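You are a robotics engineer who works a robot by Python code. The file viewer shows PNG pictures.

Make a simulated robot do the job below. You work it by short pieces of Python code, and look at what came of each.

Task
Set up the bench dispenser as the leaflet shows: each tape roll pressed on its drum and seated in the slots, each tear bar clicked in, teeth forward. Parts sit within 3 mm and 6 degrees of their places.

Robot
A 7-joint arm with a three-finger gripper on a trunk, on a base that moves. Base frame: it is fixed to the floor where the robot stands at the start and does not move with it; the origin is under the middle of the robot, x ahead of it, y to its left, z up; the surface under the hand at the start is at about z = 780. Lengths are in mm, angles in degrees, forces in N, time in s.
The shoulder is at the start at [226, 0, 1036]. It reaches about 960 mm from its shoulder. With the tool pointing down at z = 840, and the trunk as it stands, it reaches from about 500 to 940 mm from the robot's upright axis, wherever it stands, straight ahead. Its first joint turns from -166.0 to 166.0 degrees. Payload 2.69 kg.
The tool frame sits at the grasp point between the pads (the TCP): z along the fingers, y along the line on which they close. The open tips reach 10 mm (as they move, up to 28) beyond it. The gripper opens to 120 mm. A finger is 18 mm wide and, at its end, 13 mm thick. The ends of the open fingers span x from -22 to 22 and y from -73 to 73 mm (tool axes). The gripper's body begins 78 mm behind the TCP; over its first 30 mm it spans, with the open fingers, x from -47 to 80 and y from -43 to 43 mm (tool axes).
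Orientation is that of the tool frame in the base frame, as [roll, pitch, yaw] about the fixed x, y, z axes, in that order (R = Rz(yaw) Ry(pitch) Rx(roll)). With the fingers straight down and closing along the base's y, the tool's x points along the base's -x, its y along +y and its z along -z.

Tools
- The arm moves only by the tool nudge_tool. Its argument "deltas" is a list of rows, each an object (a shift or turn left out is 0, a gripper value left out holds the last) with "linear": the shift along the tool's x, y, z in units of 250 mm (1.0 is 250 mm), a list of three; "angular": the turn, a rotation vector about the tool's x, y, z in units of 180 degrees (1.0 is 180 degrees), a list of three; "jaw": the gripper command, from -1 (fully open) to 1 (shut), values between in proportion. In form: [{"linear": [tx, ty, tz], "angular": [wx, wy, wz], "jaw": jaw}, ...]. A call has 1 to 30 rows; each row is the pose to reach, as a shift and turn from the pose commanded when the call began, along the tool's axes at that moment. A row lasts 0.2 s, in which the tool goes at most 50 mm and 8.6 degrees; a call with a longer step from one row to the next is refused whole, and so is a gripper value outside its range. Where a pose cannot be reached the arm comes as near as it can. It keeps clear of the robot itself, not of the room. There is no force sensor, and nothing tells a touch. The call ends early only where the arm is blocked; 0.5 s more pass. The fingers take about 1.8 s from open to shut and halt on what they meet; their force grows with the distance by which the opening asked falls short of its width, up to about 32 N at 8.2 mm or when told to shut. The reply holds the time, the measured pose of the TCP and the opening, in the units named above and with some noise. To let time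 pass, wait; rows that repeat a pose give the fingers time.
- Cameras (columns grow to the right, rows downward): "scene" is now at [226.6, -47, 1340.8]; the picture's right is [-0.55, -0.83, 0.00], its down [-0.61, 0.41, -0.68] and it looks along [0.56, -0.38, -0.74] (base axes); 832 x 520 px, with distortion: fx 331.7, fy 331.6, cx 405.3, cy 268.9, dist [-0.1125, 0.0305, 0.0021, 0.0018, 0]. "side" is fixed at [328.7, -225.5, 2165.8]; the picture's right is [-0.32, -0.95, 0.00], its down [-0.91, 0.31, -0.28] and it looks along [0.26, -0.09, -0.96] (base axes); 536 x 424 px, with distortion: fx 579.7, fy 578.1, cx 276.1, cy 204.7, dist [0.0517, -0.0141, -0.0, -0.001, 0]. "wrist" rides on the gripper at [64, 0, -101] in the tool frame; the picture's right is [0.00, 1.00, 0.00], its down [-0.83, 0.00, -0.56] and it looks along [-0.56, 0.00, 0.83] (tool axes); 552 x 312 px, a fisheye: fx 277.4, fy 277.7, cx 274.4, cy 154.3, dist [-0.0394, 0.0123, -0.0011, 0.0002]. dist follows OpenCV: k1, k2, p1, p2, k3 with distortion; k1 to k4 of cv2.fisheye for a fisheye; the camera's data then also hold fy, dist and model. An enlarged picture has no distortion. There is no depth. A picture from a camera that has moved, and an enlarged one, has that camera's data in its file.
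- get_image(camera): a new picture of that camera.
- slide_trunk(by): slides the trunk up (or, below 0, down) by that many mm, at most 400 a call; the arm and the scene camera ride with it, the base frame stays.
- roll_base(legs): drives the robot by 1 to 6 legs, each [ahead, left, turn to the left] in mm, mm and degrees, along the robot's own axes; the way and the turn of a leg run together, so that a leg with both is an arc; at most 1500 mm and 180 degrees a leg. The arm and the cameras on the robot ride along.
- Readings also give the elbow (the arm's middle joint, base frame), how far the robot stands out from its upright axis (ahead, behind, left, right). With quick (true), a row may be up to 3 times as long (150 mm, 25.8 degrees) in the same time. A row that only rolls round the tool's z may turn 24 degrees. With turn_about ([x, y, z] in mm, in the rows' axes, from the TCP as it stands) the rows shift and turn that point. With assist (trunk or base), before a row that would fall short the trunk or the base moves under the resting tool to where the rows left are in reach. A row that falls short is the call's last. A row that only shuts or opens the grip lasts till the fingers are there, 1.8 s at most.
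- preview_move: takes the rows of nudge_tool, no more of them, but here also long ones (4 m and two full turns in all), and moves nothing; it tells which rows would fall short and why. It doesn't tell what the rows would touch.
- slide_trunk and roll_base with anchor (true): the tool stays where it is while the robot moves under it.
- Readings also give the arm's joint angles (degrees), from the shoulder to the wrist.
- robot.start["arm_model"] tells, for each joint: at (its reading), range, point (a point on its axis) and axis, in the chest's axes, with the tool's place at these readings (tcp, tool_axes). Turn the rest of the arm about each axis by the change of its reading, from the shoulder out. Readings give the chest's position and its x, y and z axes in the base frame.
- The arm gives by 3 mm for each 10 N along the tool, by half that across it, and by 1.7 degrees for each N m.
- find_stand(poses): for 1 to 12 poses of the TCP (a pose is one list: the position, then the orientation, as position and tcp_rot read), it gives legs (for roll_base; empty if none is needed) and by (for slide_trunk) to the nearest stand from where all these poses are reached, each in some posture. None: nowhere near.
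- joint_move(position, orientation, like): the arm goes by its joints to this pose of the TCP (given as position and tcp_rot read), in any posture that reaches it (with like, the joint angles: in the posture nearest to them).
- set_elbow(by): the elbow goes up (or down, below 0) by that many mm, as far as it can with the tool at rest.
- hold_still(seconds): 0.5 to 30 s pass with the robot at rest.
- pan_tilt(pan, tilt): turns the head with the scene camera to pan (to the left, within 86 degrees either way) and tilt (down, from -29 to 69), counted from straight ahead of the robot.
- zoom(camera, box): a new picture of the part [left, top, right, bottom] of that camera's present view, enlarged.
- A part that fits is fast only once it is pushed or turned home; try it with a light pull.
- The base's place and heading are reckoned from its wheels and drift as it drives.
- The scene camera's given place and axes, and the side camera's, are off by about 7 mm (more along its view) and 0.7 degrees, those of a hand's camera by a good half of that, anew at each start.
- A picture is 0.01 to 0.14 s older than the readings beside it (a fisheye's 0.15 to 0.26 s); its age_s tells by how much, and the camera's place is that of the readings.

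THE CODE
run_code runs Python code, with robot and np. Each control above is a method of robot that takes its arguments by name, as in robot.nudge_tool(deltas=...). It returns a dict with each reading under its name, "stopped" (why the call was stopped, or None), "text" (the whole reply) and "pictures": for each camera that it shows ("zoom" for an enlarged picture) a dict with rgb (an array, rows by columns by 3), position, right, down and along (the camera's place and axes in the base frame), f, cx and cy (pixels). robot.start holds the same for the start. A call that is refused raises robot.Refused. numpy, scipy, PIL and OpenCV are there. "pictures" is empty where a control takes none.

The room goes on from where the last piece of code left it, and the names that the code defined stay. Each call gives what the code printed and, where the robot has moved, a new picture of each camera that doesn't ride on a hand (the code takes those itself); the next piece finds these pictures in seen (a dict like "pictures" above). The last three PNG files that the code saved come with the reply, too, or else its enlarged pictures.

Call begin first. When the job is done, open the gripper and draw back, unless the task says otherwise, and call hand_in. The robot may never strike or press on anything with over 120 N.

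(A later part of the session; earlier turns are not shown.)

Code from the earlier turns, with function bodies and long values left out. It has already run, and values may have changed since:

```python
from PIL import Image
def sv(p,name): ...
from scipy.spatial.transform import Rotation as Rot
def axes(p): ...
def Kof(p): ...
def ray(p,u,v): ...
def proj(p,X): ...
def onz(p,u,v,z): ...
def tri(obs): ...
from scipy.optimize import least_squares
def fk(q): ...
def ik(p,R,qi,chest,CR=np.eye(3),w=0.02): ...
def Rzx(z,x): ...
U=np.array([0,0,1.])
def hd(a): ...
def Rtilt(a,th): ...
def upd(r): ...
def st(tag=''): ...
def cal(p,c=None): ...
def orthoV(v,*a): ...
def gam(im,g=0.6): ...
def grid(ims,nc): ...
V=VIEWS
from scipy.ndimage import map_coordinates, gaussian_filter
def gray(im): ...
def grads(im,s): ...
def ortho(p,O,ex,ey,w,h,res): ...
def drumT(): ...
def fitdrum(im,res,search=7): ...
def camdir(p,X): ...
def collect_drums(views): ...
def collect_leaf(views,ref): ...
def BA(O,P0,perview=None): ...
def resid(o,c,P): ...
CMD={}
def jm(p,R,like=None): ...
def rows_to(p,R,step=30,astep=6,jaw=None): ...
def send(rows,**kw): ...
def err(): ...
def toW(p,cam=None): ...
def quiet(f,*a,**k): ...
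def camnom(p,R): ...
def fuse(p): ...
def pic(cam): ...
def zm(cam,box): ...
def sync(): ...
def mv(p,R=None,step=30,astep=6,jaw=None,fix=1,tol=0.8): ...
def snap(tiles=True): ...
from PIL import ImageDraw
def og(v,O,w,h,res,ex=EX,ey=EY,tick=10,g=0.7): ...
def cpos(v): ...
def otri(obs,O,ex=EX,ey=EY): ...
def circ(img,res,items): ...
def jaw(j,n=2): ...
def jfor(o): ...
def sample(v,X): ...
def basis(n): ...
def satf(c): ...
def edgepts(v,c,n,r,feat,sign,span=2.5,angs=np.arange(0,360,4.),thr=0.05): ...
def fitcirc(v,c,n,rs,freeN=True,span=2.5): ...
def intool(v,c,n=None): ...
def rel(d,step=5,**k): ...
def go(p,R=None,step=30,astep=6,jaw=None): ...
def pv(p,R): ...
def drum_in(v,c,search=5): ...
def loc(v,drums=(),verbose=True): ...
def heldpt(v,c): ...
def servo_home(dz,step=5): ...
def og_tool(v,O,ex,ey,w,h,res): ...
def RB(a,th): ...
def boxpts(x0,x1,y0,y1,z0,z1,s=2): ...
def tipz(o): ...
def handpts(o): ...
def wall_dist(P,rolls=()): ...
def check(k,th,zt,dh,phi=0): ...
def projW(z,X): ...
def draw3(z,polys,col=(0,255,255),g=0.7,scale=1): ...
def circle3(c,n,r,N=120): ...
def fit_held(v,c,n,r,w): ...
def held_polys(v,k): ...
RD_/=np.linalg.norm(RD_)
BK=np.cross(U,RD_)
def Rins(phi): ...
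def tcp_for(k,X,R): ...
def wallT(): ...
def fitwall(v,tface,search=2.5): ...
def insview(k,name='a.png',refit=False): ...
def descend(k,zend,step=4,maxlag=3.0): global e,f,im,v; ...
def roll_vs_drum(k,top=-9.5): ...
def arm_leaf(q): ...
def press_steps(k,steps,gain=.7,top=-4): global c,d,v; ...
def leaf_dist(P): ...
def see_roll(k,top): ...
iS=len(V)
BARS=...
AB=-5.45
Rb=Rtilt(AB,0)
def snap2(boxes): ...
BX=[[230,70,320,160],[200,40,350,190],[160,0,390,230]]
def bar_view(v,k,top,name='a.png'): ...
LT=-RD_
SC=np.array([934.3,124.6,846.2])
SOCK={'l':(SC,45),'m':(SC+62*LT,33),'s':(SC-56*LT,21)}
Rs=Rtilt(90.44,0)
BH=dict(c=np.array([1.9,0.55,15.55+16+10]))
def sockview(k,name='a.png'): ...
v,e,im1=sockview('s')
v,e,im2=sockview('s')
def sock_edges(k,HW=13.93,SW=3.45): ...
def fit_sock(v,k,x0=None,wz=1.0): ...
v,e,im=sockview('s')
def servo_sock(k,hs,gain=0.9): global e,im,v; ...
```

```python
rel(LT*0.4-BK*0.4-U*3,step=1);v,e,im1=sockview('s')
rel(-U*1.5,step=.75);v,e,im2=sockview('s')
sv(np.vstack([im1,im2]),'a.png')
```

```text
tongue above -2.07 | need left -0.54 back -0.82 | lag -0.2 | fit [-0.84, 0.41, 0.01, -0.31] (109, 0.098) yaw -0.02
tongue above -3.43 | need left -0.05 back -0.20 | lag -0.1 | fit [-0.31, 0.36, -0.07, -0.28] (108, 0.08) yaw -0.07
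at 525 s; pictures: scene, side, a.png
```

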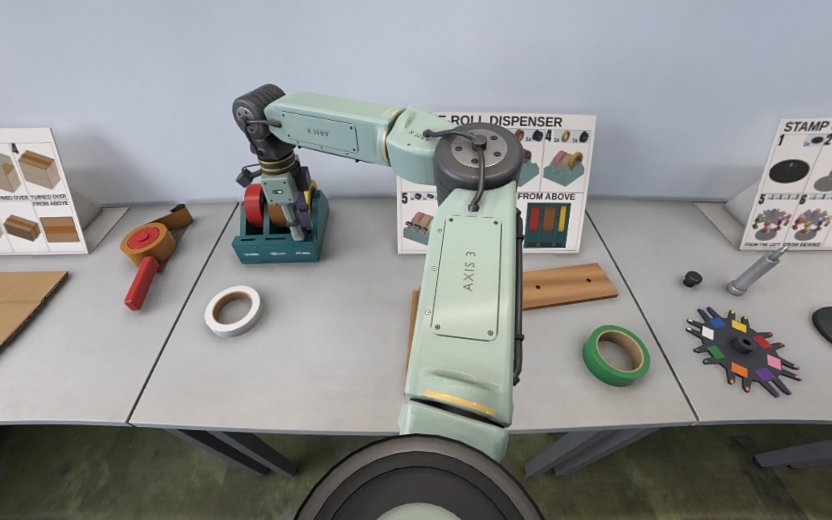

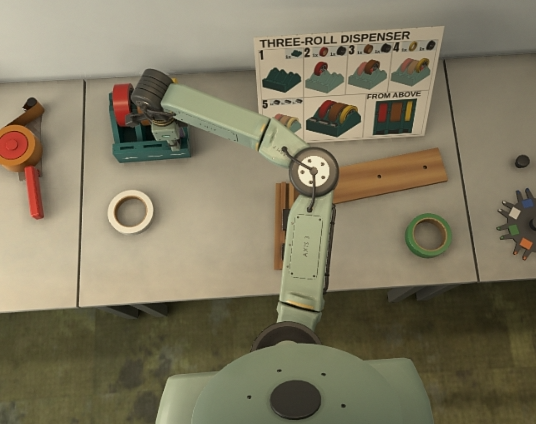

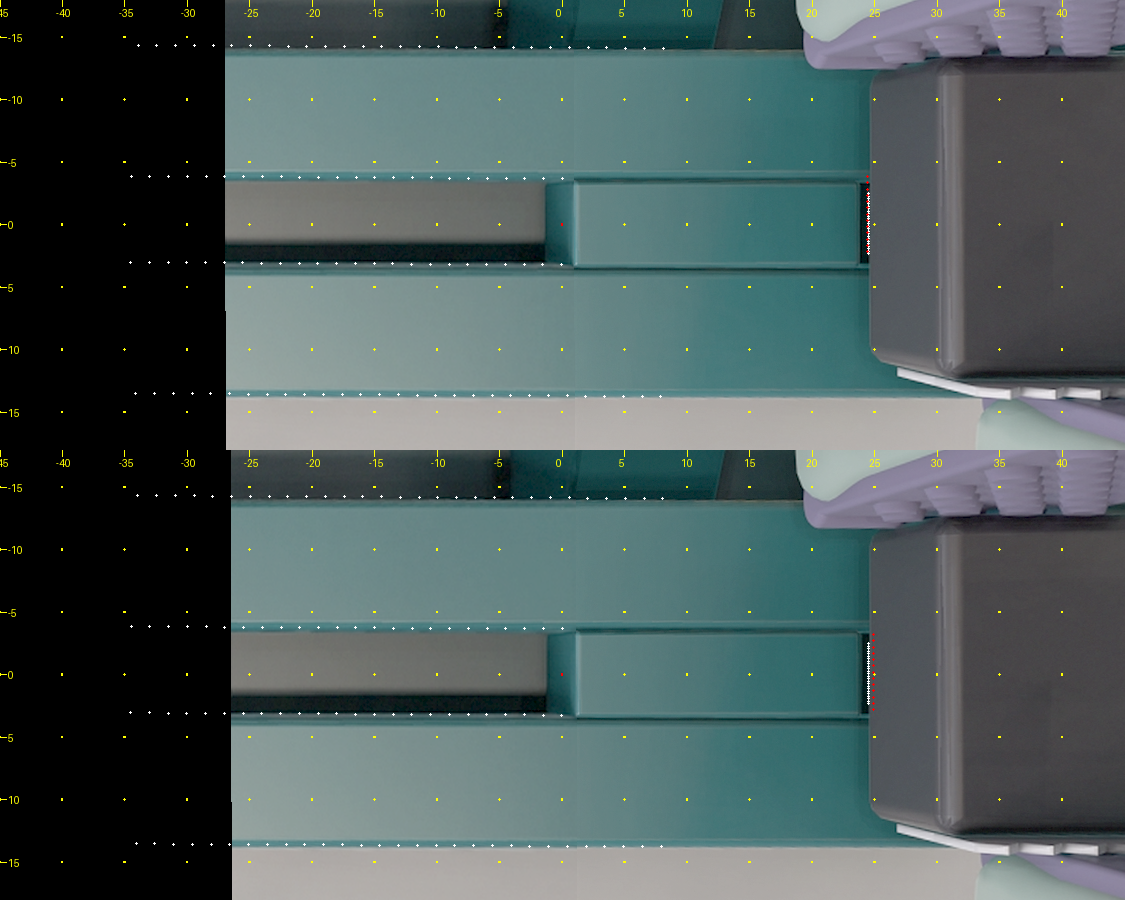

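```python
ims=[]
for i in range(4):
    rel(-U*2.5,step=1.25);v,e,im=sockview('s');ims.append(im[:,560:]);print('   tcp z',v['raw']['ep'][2].round(1),'cmd',CMD['p'][2].round(1))
    if v['raw']['ep'][2]-CMD['p'][2]>5: break
sv(grid(ims,2),'a.png');sv(zm('scene',[260,195,340,265]),'b.png')
```

```text
tongue above -5.37 | need left 0.62 back 0.55 | lag 0.5 | fit [0.32, 0.31, -0.03, -0.31] (107, 0.078) yaw -0.02
   tcp z 882.4 cmd 881.9
tongue above -8.02 | need left 1.67 back -0.47 | lag 0.3 | fit [1.73, 0.24, -0.03, -0.33] (103, 0.081) yaw -0.06
   tcp z 879.7 cmd 879.4
tongue above -11.49 | need left -2.06 back -0.08 | lag -0.8 | fit [-2.0, 0.25, -0.19, -0.46] (115, 0.08) yaw -0.03
   tcp z 876.1 cmd 876.9
tongue above -11.48 | need left -2.09 back -0.09 | lag 1.7 | fit [-2.05, 0.38, -0.19, -0.39] (115, 0.081) yaw -0.07
   tcp z 876.1 cmd 874.4
at 530 s; pictures: scene, side, a.png, b.png
```

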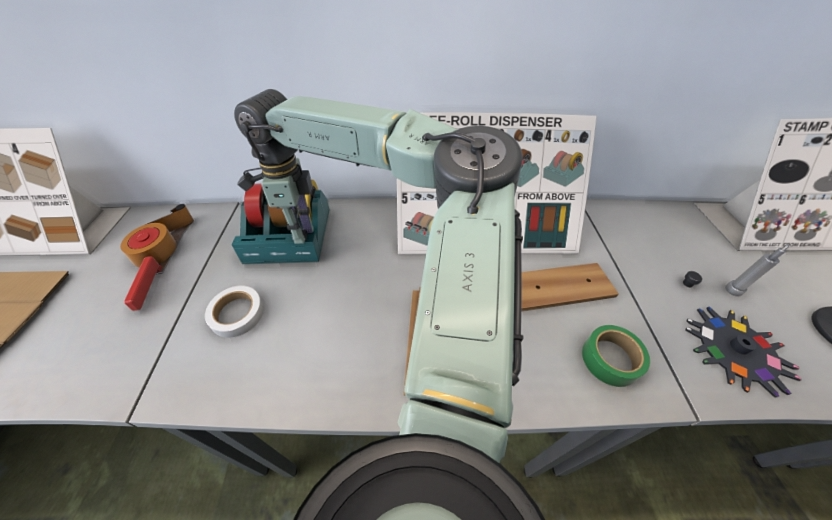

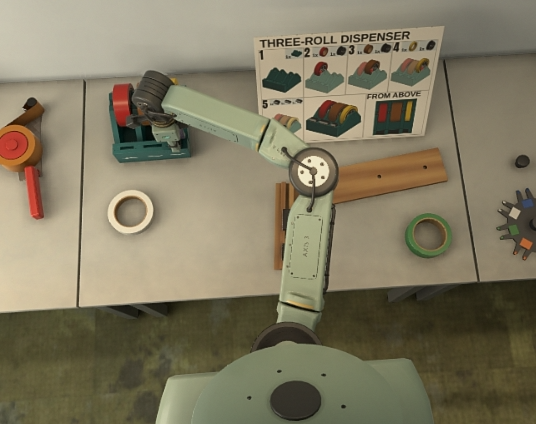

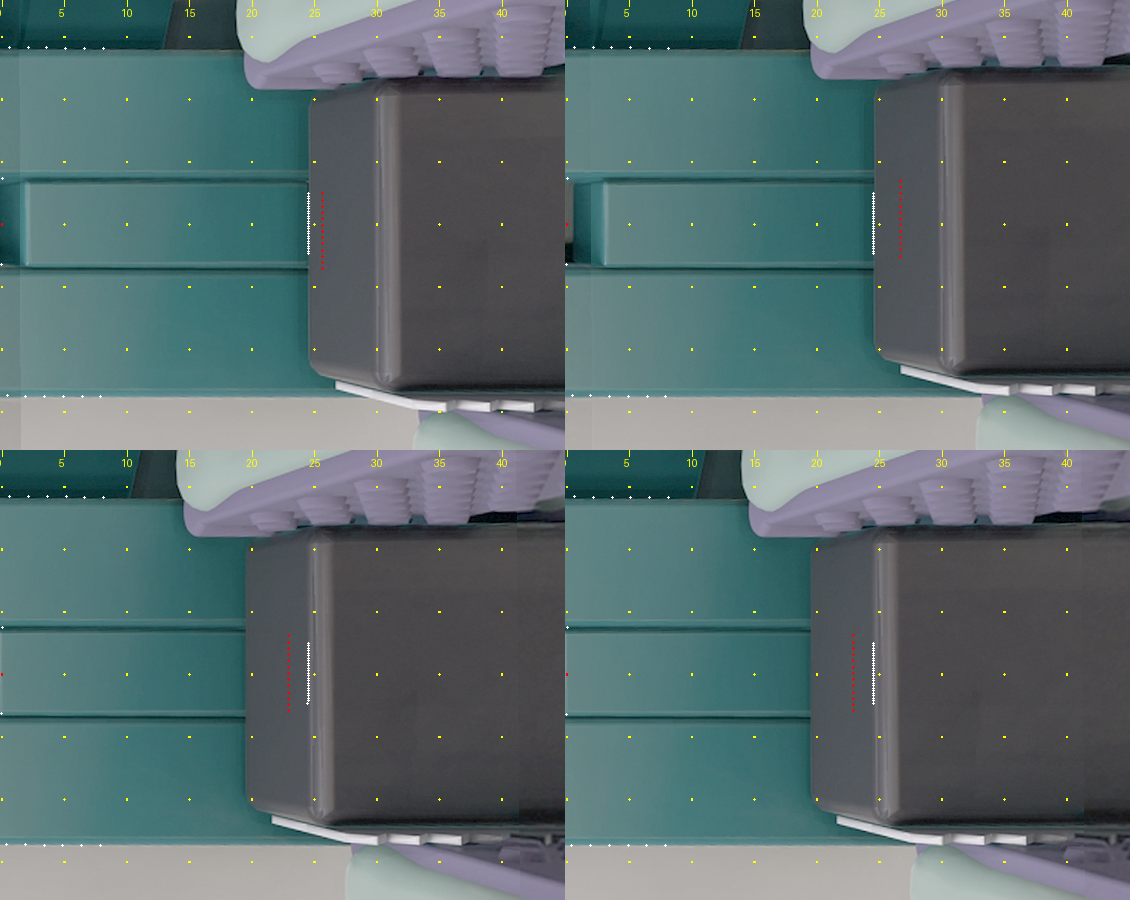

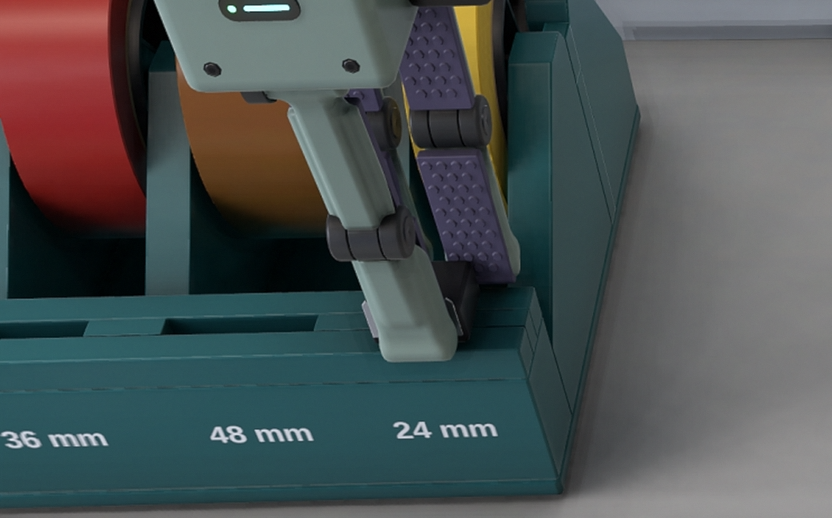

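```python
def zstate(tag):
    v=snap2([[235,60,315,160]]);print(tag,'tcp z %.1f cmd %.1f'%(v['raw']['ep'][2],CMD['p'][2]),v['raw']['ep']);return v
def barimg(v): return og_tool(v,[10,0,15.5],[1,0,0],[0,1,0],50,36,0.09)
ims=[]
rel(-U*2.5,step=1.25);ims.append(barimg(zstate('press')))
rel(-U*2.3,step=1.25);ims.append(barimg(zstate('press')))
rel(U*6,step=2);ims.append(barimg(zstate('free')))
rel(U*2.5,step=1);ims.append(barimg(zstate('pull')))
sv(grid(ims,2),'a.png')
```

```text
press tcp z 876.3 cmd 871.9 [934.7  67.  876.3]
off by [-0.9 -1.4  7. ]
press tcp z 876.8 cmd 869.6 [934.4  66.2 876.8]
free tcp z 876.8 cmd 875.6 [934.4  66.2 876.8]
pull tcp z 876.5 cmd 878.1 [934.6  66.2 876.5]
at 535 s; pictures: scene, side, a.png
```

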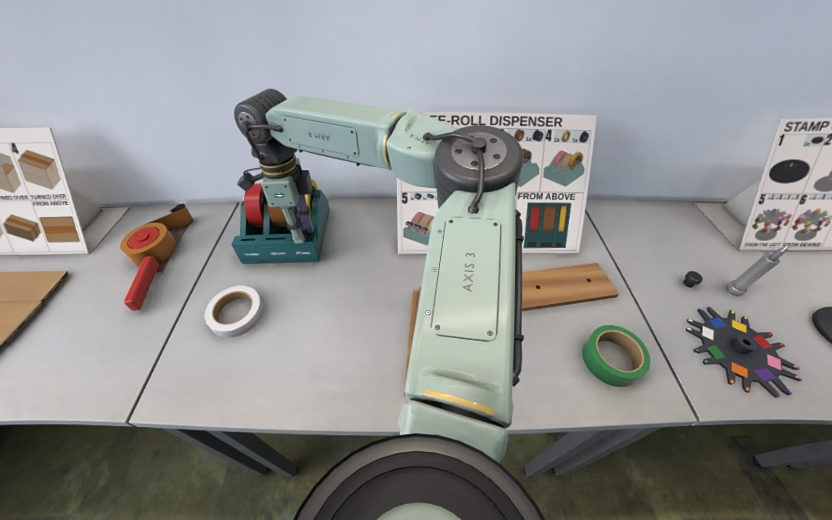

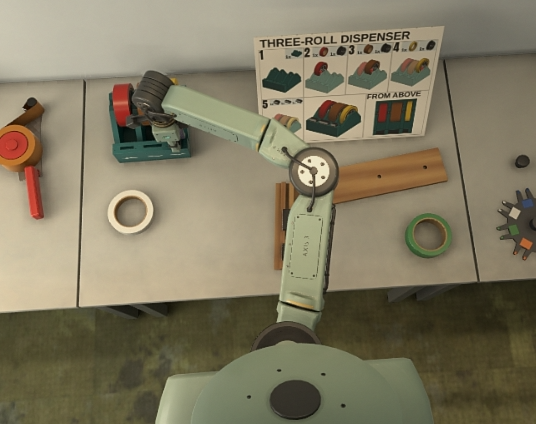

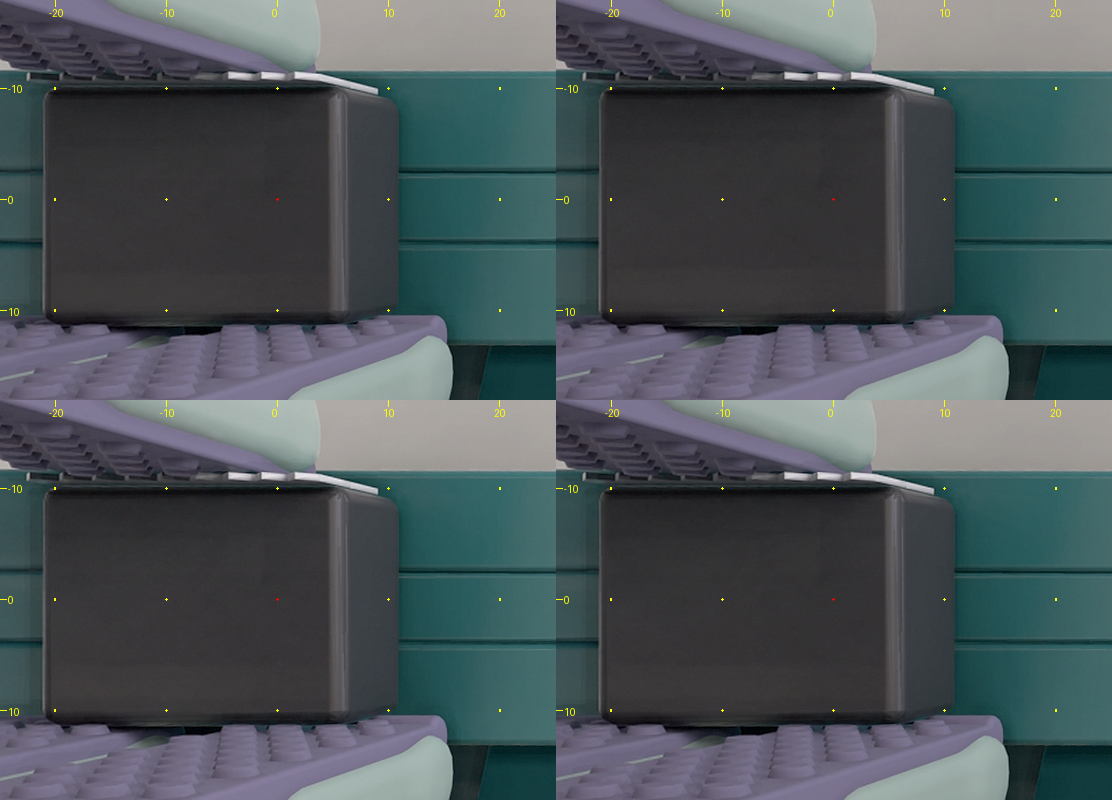

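```python
rel(U*1.0,step=1);a=barimg(zstate('pull'))
rel(-U*7,step=1.5);b=barimg(zstate('press'))
rel(U*4.2,step=2);jaw(jfor(44));sync();go(CMD['p']+[0,0,25],step=8);go(CMD['p']+[0,0,40],step=20);st()
v=snap2(BX)
sv(np.hstack([a,b]),'a.png');sv(zm('scene',[260,195,340,265]),'b.png');sv(og(v,SOCK['s'][0]+[0,0,15],70,50,0.08,ex=RD_,ey=-BK,tick=5,g=.55),'c.png')
```

```text
pull tcp z 876.5 cmd 879.1 [934.6  66.2 876.5]
press tcp z 876.5 cmd 872.1 [934.5  66.2 876.5]
 p [934.5  67.9 940.6] z [-0.003, -0.002, -1.0] x [-0.012, 1.0, -0.002] open 43.5 q [ 17.8 108.  -89.2  78.6 -72.4  94.4 -29.4] el [ 733.  -229.4 1138.3] t 541.9
at 542 s; pictures: scene, side, a.png, b.png, c.png
```

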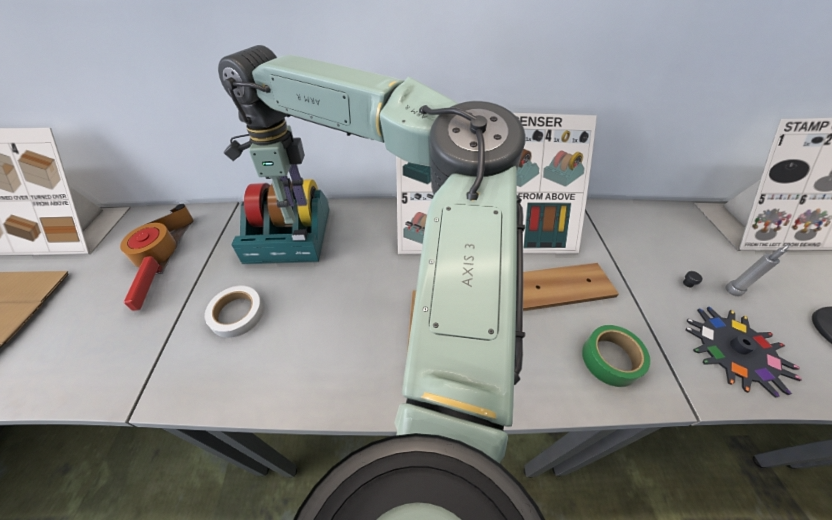

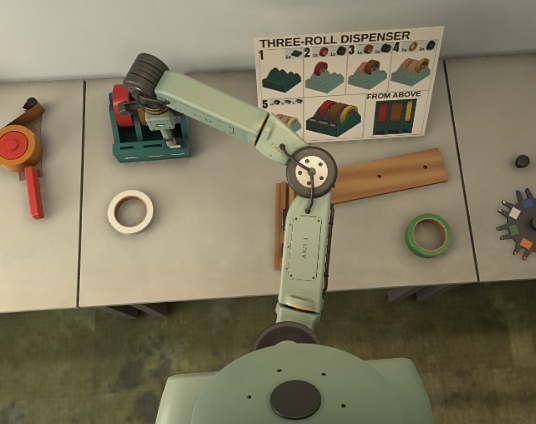

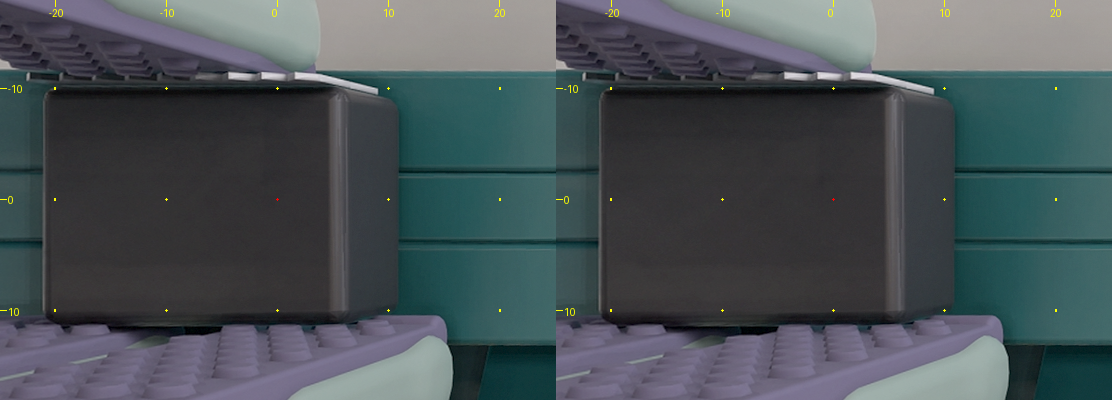

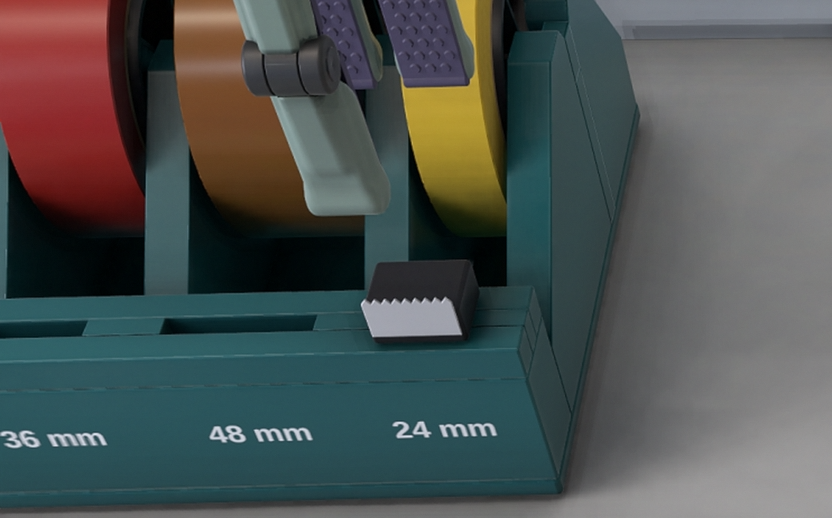

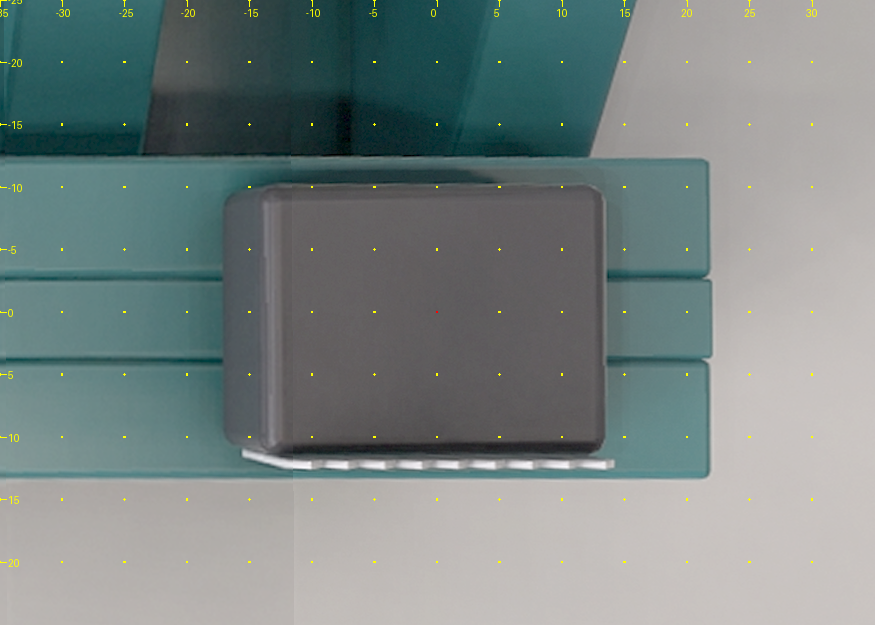

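```python
def fetch_bar(k):
    go([860,-20,950],Rtilt(45,0),astep=8);go(BARS[k]['c']+[0,0,80],Rb,astep=8)
    g=BARS[k]['c']+hd(AB)*1.2+hd(AB-90)*0.3
    mv(g+[0,0,45],Rb,step=15);mv(g+[0,0,25],Rb,step=8,tol=.6);mv(g+[0,0,15],Rb,step=4,tol=.6);st()
    v=snap2(BX);zt=v['raw']['ep'][2]-812.2;print(zt)
    sv(bar_view(v,k,zt),'a.png');sv(v['raw'],'b.png')
fetch_bar('l')
```

```text
p [ 732.5 -190.2  828. ] z [0.0, 0.003, -1.0] x [0.996, -0.094, 0.0] open 43.5 q [ 73.8 105.4 -89.7 135.3 -78.8  79.1  65.4] el [ 526.1 -484.  1122.5] t 550.7
16.03277273889512
at 551 s; pictures: scene, side, a.png, b.png
```

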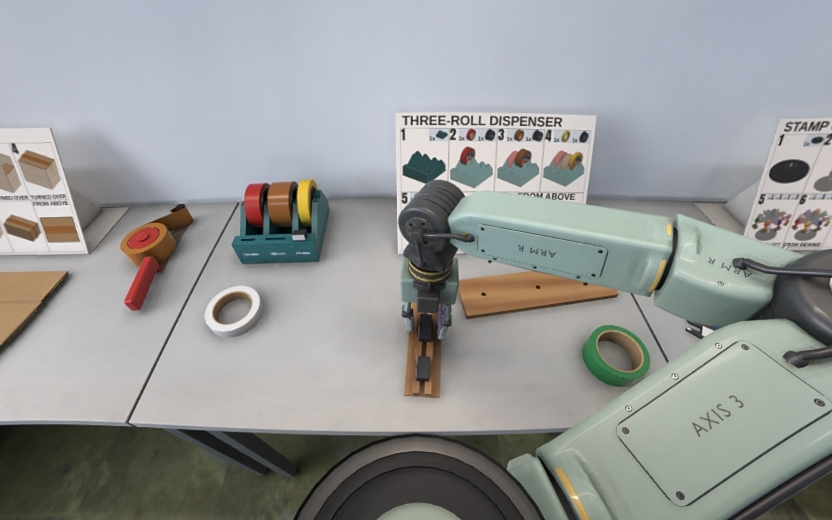

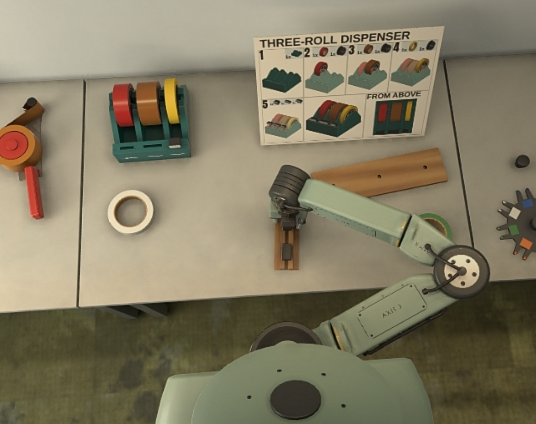

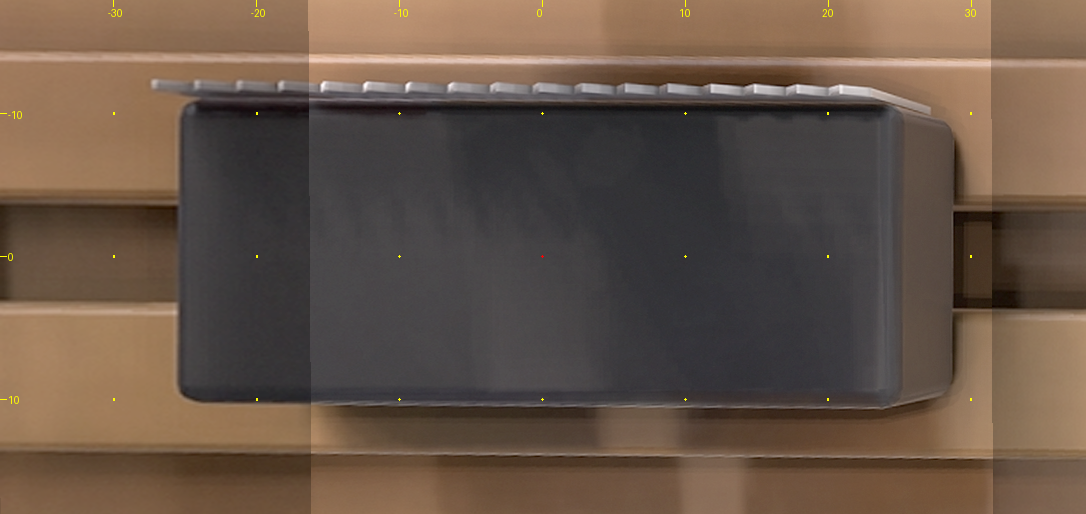

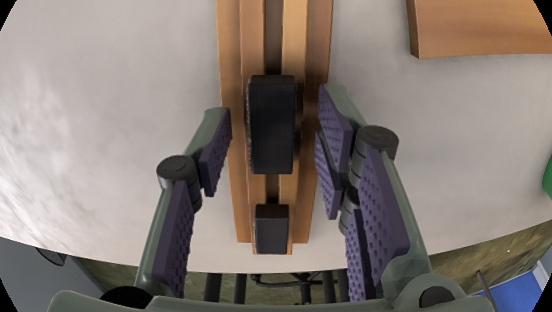

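```python
def lift_bar(k):
    jaw(jfor(28));jaw(1);st('closed');print(err())
    v=snap2(BX);zt=v['raw']['ep'][2]-812.2;print(zt)
    rel([0,0,6],step=2);rel([0,0,10],step=3);rel([0,0,50],step=15)
    sync();go(CMD['p']+[30,70,30],Rtilt(30,0),astep=8)
    v=snap2(BX);sv(og_tool(v,[0,0,15.55],[1,0,0],[0,1,0],76,30,0.06),'a.png');return v,zt
rel([0,0.4,-1.0])
vb,zt=lift_bar('l')
```

```text
closed p [ 732.2 -189.9  827.8] z [0.002, 0.003, -1.0] x [0.996, -0.094, 0.002] open 22.6 q [ 73.7 105.3 -89.8 135.3 -79.   79.1  65.4] el [ 525.2 -481.5 1124.7] t 553.5
[-1.48, -1.25, 1.6, 0.19, -0.12, 0.05]
14.523821354861639
at 559 s; pictures: scene, side, a.png
```

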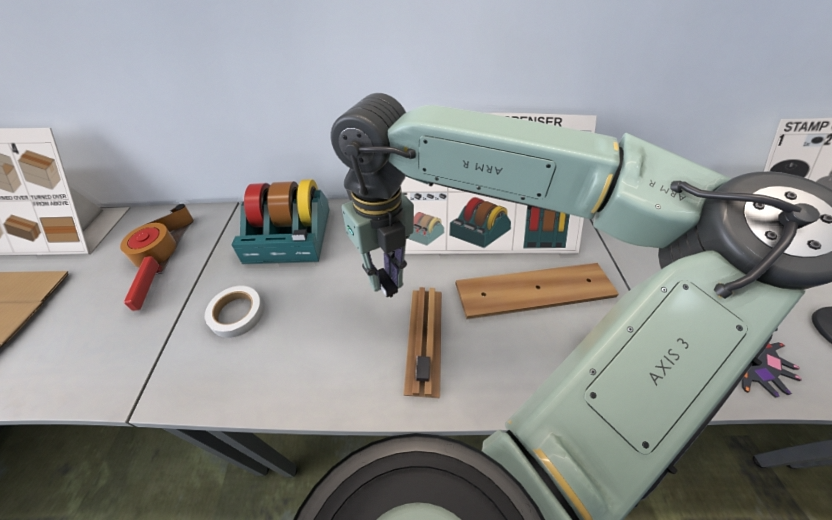

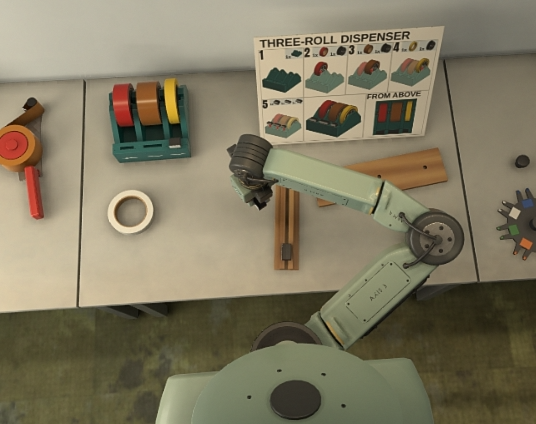

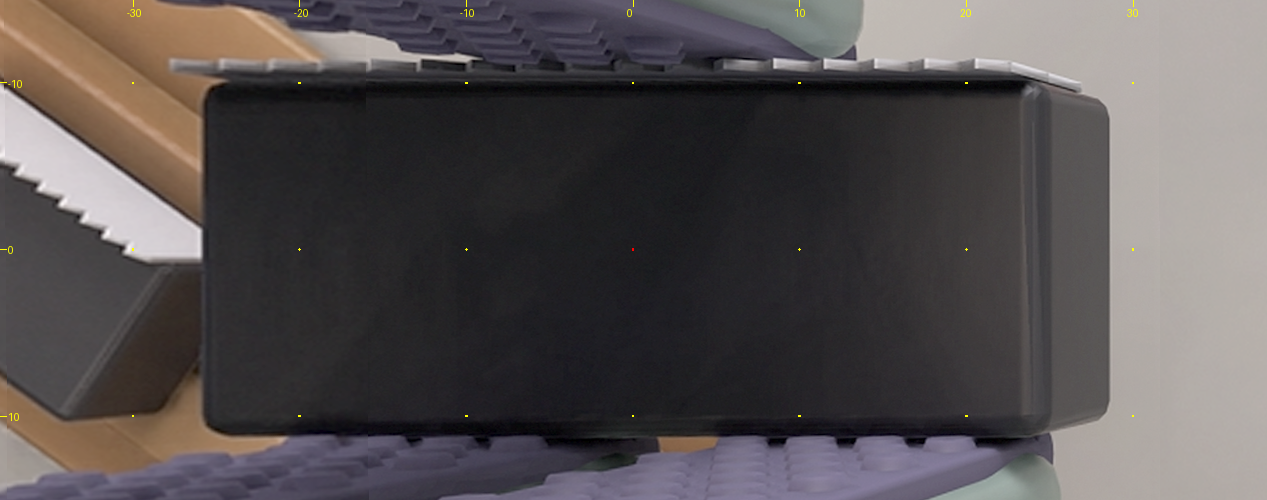

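```python
p=vb['raw'];oc=p['eR'].T@(cpos(vb)-p['ep']);print(oc)
def barcentre(far,nearb,zt,L):
    D=15.55-oc[2]
    a=oc[0]-(oc[0]-far)*(zt-oc[2])/D-0.5+L/2;b=oc[0]-(oc[0]-nearb)*(zt+14.8-oc[2])/D+.3-L/2;return a,b
print(barcentre(-10.9,20.9,15.55,27),barcentre(-25.8,28.6,16.5,51))
BH=dict(c=np.array([np.mean(barcentre(-25.8,28.6,16.5,51))-(np.mean(barcentre(-10.9,20.9,15.55,27))-2.1),0.55,41.5]));print(BH)
go([880,70,960],Rs)
mv(SOCK['l'][0]+[0,0,25]-Rs@BH['c'],Rs,step=20);st()
v,e,im=sockview('l');servo_sock('l',[8,4,2])
```

```text
[  64.9    1.3 -100.2]
(np.float64(2.0999999999999943), np.float64(2.0781697065000664)) (np.float64(-1.5440755307988496), np.float64(-1.535145092053117))
{'c': array([-1.5,  0.6, 41.5])}
 p [933.5 124.1 913.6] z [-0.002, -0.002, -1.0] x [-0.01, 1.0, -0.002] open 22.6 q [  9.6 102.4 -87.6  73.8 -78.6  95.8 -26.1] el [ 748.5 -183.3 1107.1] t 563.8
tongue above 25.63 | need left 1.04 back -0.10 | lag 0.7 | fit [0.07, -0.71, 0.04, -0.41] (92, 0.038) yaw -0.16
tongue above 7.60 | need left -2.81 back 1.37 | lag 0.1 | fit [-1.85, -0.06, -0.08, -0.32] (102, 0.043) yaw -0.15
tongue above 3.89 | need left 1.96 back -0.09 | lag 0.0 | fit [-0.09, 0.83, -0.08, -0.42] (90, 0.036) yaw -0.16
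tongue above 2.41 | need left -1.20 back -0.13 | lag 0.6 | fit [-2.19, -1.0, 0.08, -0.34] (98, 0.038) yaw -0.19
at 569 s; pictures: scene, side, a.png
```

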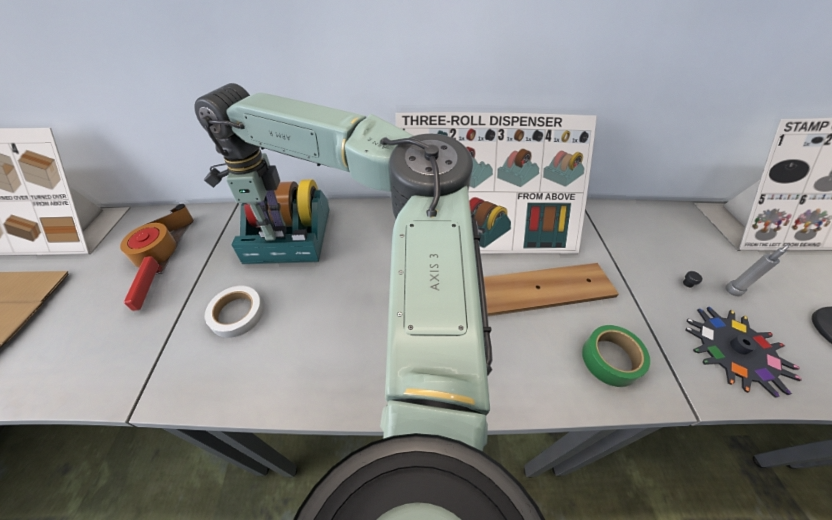

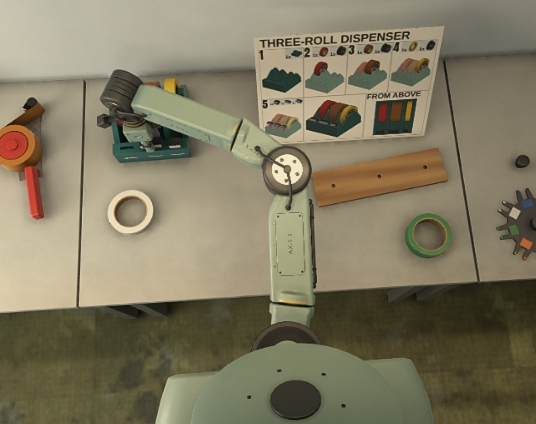

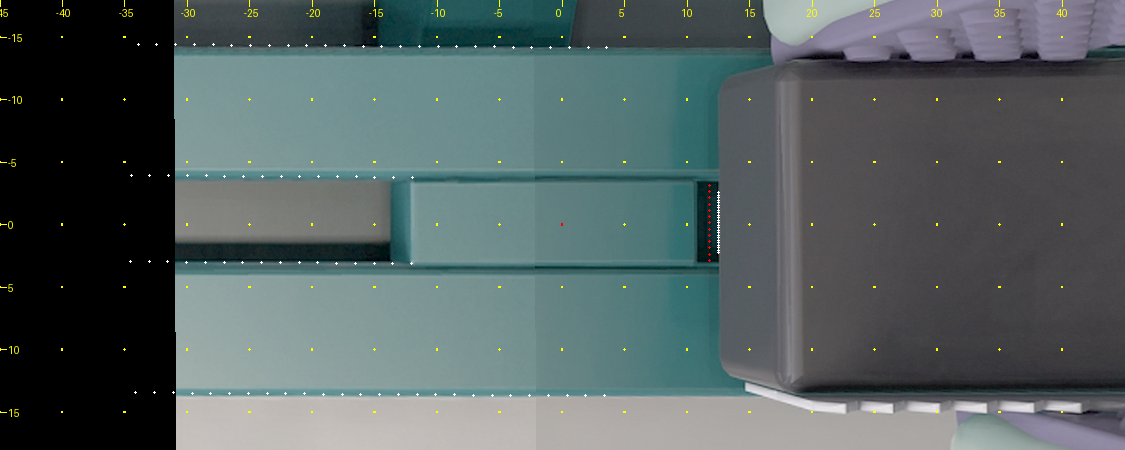

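```python
def len_edge(v,k,x):
    c,L=SOCK[k];u0={'s':33.3,'l':45.3,'m':35.0}[k];s=np.arange(-3.5,3.51,.04)
    w=np.arange(-2,2.1,.25) if k!='m' else np.arange(-10,10.1,1.)
    P=c+x[1]*BK+(u0+s)[None,:,None]*LT+w[:,None,None]*BK
    C=np.nanmean(sample(v,P.reshape(-1,3)).reshape(len(w),-1,3),0)
    if k=='m': g=-gaussian_filter(C[:,1]-C[:,0],3,order=1,mode='nearest')
    else: g=-gaussian_filter(C[:,0],3,order=1,mode='nearest')
    s2=np.arange(-3.5,3.51,.04);P=c+x[1]*BK+(L/2+s2)[None,:,None]*LT+np.arange(-2,2.1,.25)[:,None,None]*BK
    C2=np.nanmean(sample(v,P.reshape(-1,3)).reshape(17,-1,3),0);g2=gaussian_filter(C2[:,1]-C2[:,0],3,order=1,mode='nearest')
    return s[g.argmax()],s2[g2.argmax()]
for w in V[-4:]: print(np.round(len_edge(w,'l',fit_sock(w,'l')[1]),2).tolist())
def sockview(k,name='a.png'):
    v=snap2([[235,30,315,110],[200,0,350,150]]);p=v['raw']
    X,x,q,P=fit_sock(v,k);far,near=len_edge(v,k,x);du=far;X=X+(du-x[0])*LT;P=P+(du-x[0])*LT
    b=heldpt(v,BH['c']);e=X-b
    print('tongue above %.2f | need left %.2f back %.2f | lag %.1f | far %.2f near %.2f fit %s %s yaw %.2f'%(-e[2],e@LT,e@BK,p['ep'][2]-CMD['p'][2],far,near,x.round(2).tolist(),q,np.degrees(np.arcsin(p['eR'][:,0]@BK))))
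    res=0.08;O=X+LT*25;im=og(v,O,70,36,res,ex=RD_,ey=-BK,tick=5,g=.55);I=Image.fromarray(im);d=ImageDraw.Draw(I);H,W=im.shape[:2]
    px=lambda Y:((Y-O)@RD_/res+(W-1)/2,-(Y-O)@BK/res+(H-1)/2)
    for Y in P: x_,y_=px(Y);d.ellipse([x_-1,y_-1,x_+1,y_+1],fill=(255,255,255))
    L=SOCK[k][1]-1
    for w in np.arange(-3,3.1,.5):
        x_,y_=px(b+LT*L/2+BK*w);d.ellipse([x_-1,y_-1,x_+1,y_+1],fill=(255,0,0))
    I.save(name);return v,e,np.array(I)
v,e,im=sockview('l')
for i in range(4):
    if abs(e@LT)<.3 and abs(e@BK)<.6 and -e[2]<2: break
    servo_sock('l',[1.3],0.7)
```

```text
[0.14, 0.14]
[0.46, 0.46]
[-0.1, -0.06]
[-0.38, -0.46]
tongue above 2.47 | need left 0.61 back -0.10 | lag 0.7 | far -0.38 near -0.38 fit [-2.2, -0.92, 0.07, -0.33] (98, 0.038) yaw -0.18
tongue above -0.12 | need left -0.36 back -0.11 | lag -0.8 | far 0.42 near 0.46 fit [0.31, -0.06, -0.02, -0.37] (97, 0.04) yaw -0.16
tongue above 1.95 | need left 0.67 back -0.08 | lag -0.3 | far 0.98 near 1.06 fit [-0.74, -0.42, -0.08, -0.38] (98, 0.042) yaw -0.14
tongue above 1.04 | need left 0.64 back -0.11 | lag -0.6 | far 0.42 near 0.54 fit [-0.98, 0.26, -0.12, -0.42] (97, 0.041) yaw -0.14
tongue above 1.20 | need left -0.38 back -0.11 | lag -0.6 | far -0.02 near 0.02 fit [-0.47, 0.5, -0.07, -0.38] (97, 0.041) yaw -0.16
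at 573 s; pictures: scene, side, a.png
```

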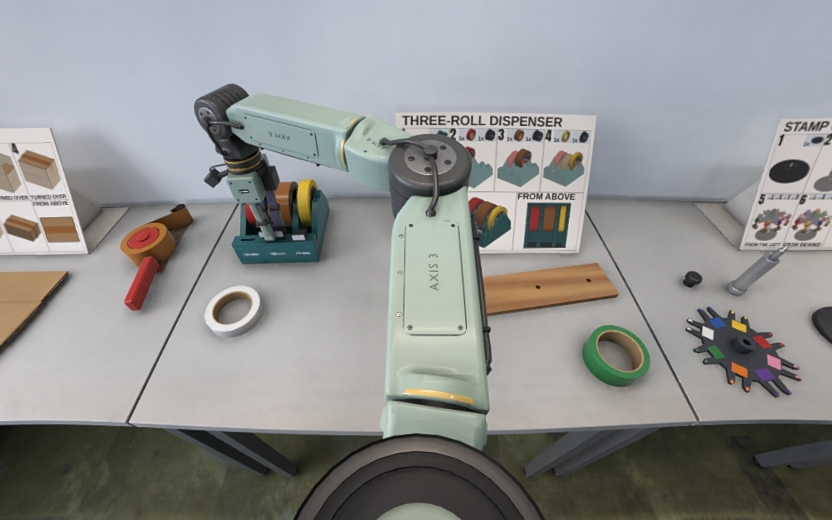

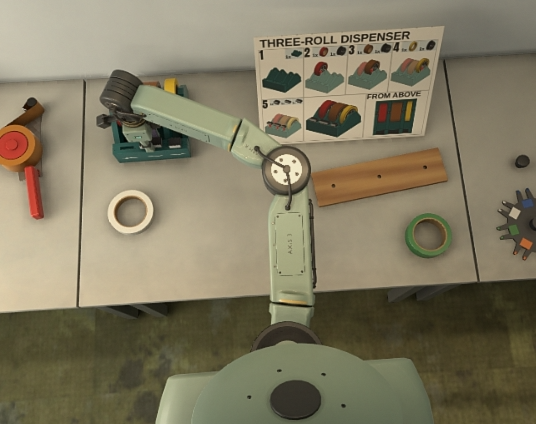

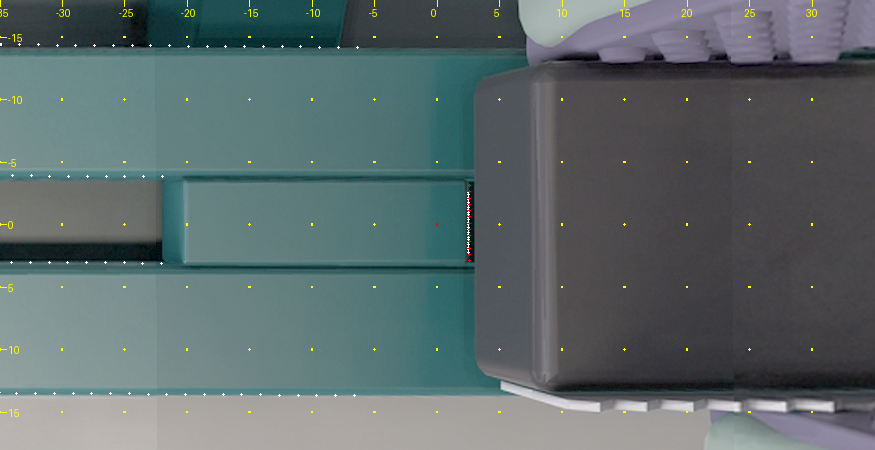

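```python
go(CMD['p']+LT*-0.15-U*2.5,Rot.from_euler('z',-0.4,degrees=True).as_matrix()@CMD['R'],step=1);v,e,im1=sockview('l')
rel(-U*2,step=1);v,e,im2=sockview('l')
sv(np.vstack([im1,im2]),'a.png')
```

```text
tongue above -1.81 | need left -0.48 back -0.03 | lag -1.1 | far -0.18 near 0.42 fit [0.42, -0.31, -0.07, -0.37] (95, 0.04) yaw 0.35
tongue above -3.11 | need left -0.48 back -0.08 | lag -0.5 | far 0.70 near 1.74 fit [1.72, -0.04, -0.12, -0.42] (93, 0.041) yaw 0.32
at 576 s; pictures: scene, side, a.png
```

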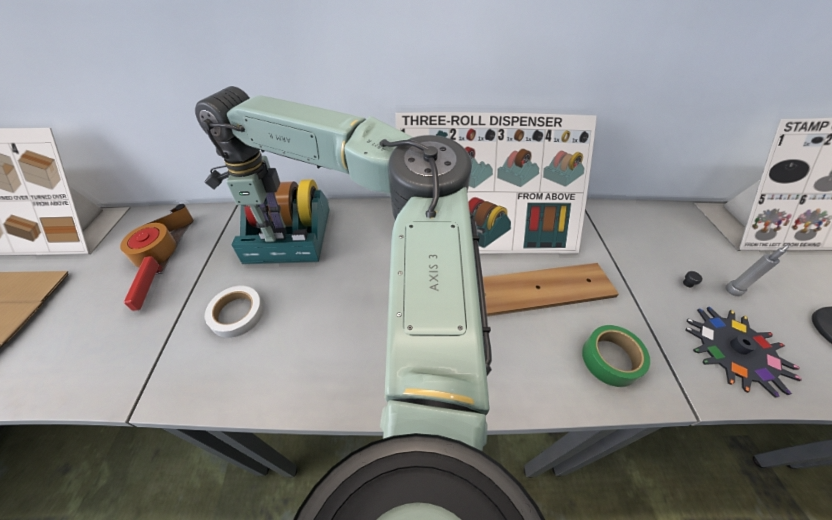

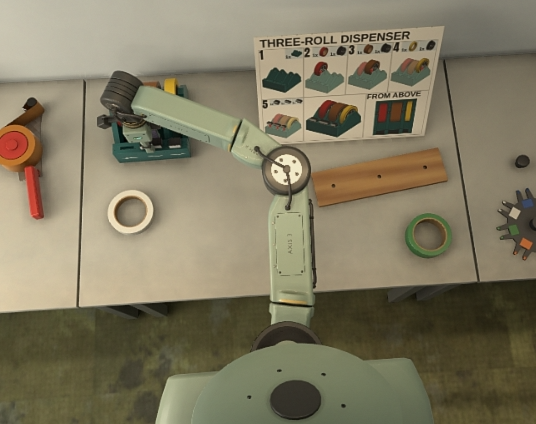

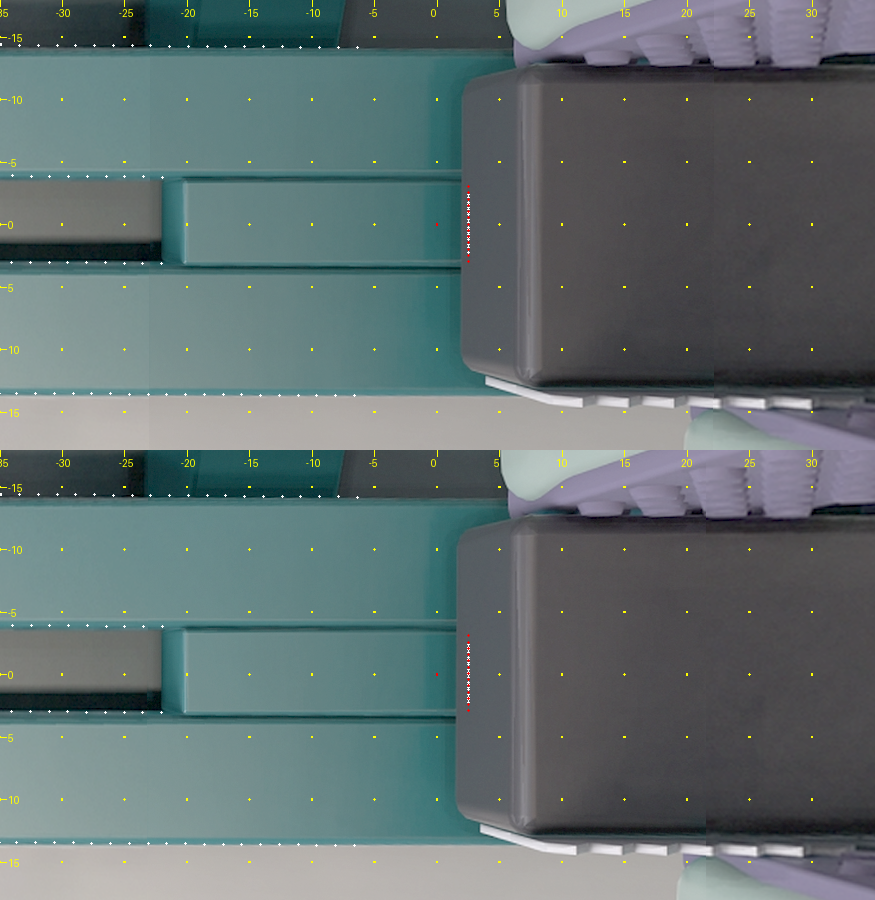

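```python
def barimg(v): return og_tool(v,[20,0,16],[1,0,0],[0,1,0],50,36,0.09)
def seat_bar(k):
    global v,e,im
    for i in range(7):
        rel(-U*2.5+(e@LT)*LT*.5+(e@BK)*BK*.5,step=1.25);v,e,im=sockview(k)
        if v['raw']['ep'][2]-CMD['p'][2]>5.5: break
    return v['raw']['ep'][2]-CMD['p'][2]
lag=seat_bar('l');a=barimg(zstate('pressed'))
```

```text
tongue above -6.32 | need left -0.49 back -0.65 | lag -1.2 | far -0.38 near 1.66 fit [1.67, 0.35, -0.13, -0.39] (91, 0.037) yaw 0.27
tongue above -7.92 | need left 0.32 back 0.24 | lag -0.0 | far 0.02 near 1.66 fit [1.74, 0.66, 0.13, -0.41] (89, 0.036) yaw 0.33
tongue above -10.85 | need left 0.38 back 0.20 | lag -0.7 | far 0.30 near 2.86 fit [-1.43, 0.05, -0.09, -0.37] (99, 0.106) yaw 0.33
tongue above -10.81 | need left -0.06 back -0.18 | lag 1.9 | far 0.34 near 3.30 fit [-0.88, 0.06, -0.08, -0.39] (99, 0.075) yaw 0.34
tongue above -10.77 | need left -0.07 back -0.21 | lag 4.4 | far 0.30 near 3.26 fit [-0.99, 0.02, -0.07, -0.41] (99, 0.086) yaw 0.33
off by [-0.2 -1.1  6.9]
tongue above -10.77 | need left -0.08 back -0.19 | lag 6.9 | far 0.26 near 3.26 fit [-0.93, 0.12, -0.08, -0.39] (99, 0.055) yaw 0.32
pressed tcp z 876.4 cmd 869.9 [933.7 125.4 876.4]
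at 584 s; pictures: scene, side, a.png
```

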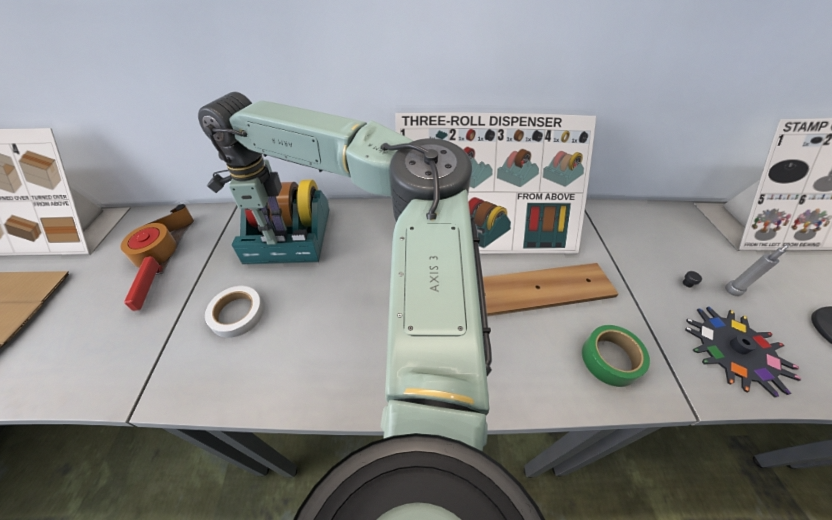

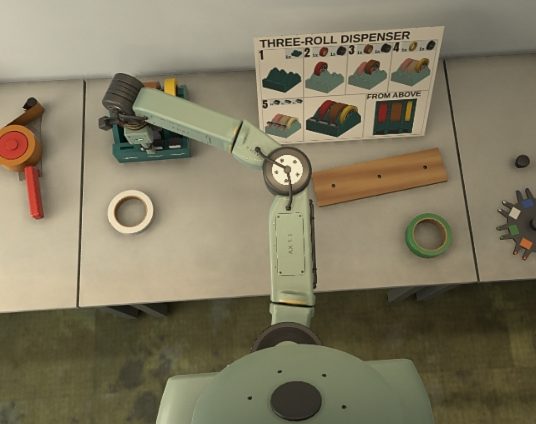

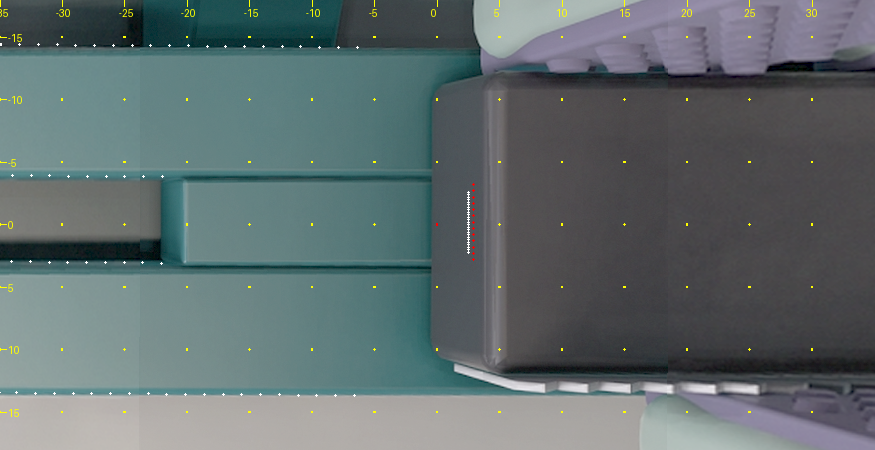

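```python
def test_release(k):
    rel(U*6.5,step=2);a=barimg(zstate('free'))
    rel(U*2.3,step=1);b=barimg(zstate('pull'))
    rel(-U*6.5,step=1.5);zstate('press')
    rel(U*4.2,step=2);jaw(jfor(44));sync();go(CMD['p']+[0,0,25],step=8);go(CMD['p']+[0,0,45],step=20);st()
    return np.hstack([a,b])
a=test_release('l');sv(a,'d.png');sv(zm('scene',[235,195,335,270]),'c.png')
```

```text
free tcp z 876.4 cmd 876.4 [933.7 125.4 876.4]
pull tcp z 876.4 cmd 878.7 [933.7 125.4 876.4]
press tcp z 876.4 cmd 872.2 [933.7 125.4 876.4]
 p [931.9 125.9 948.2] z [-0.002, 0.002, -1.0] x [-0.002, 1.0, 0.002] open 43.6 q [  9.1 105.  -86.1  72.1 -76.8  98.  -26.1] el [ 744.5 -180.9 1120.9] t 592.2
at 592 s; pictures: scene, side, d.png, c.png
```

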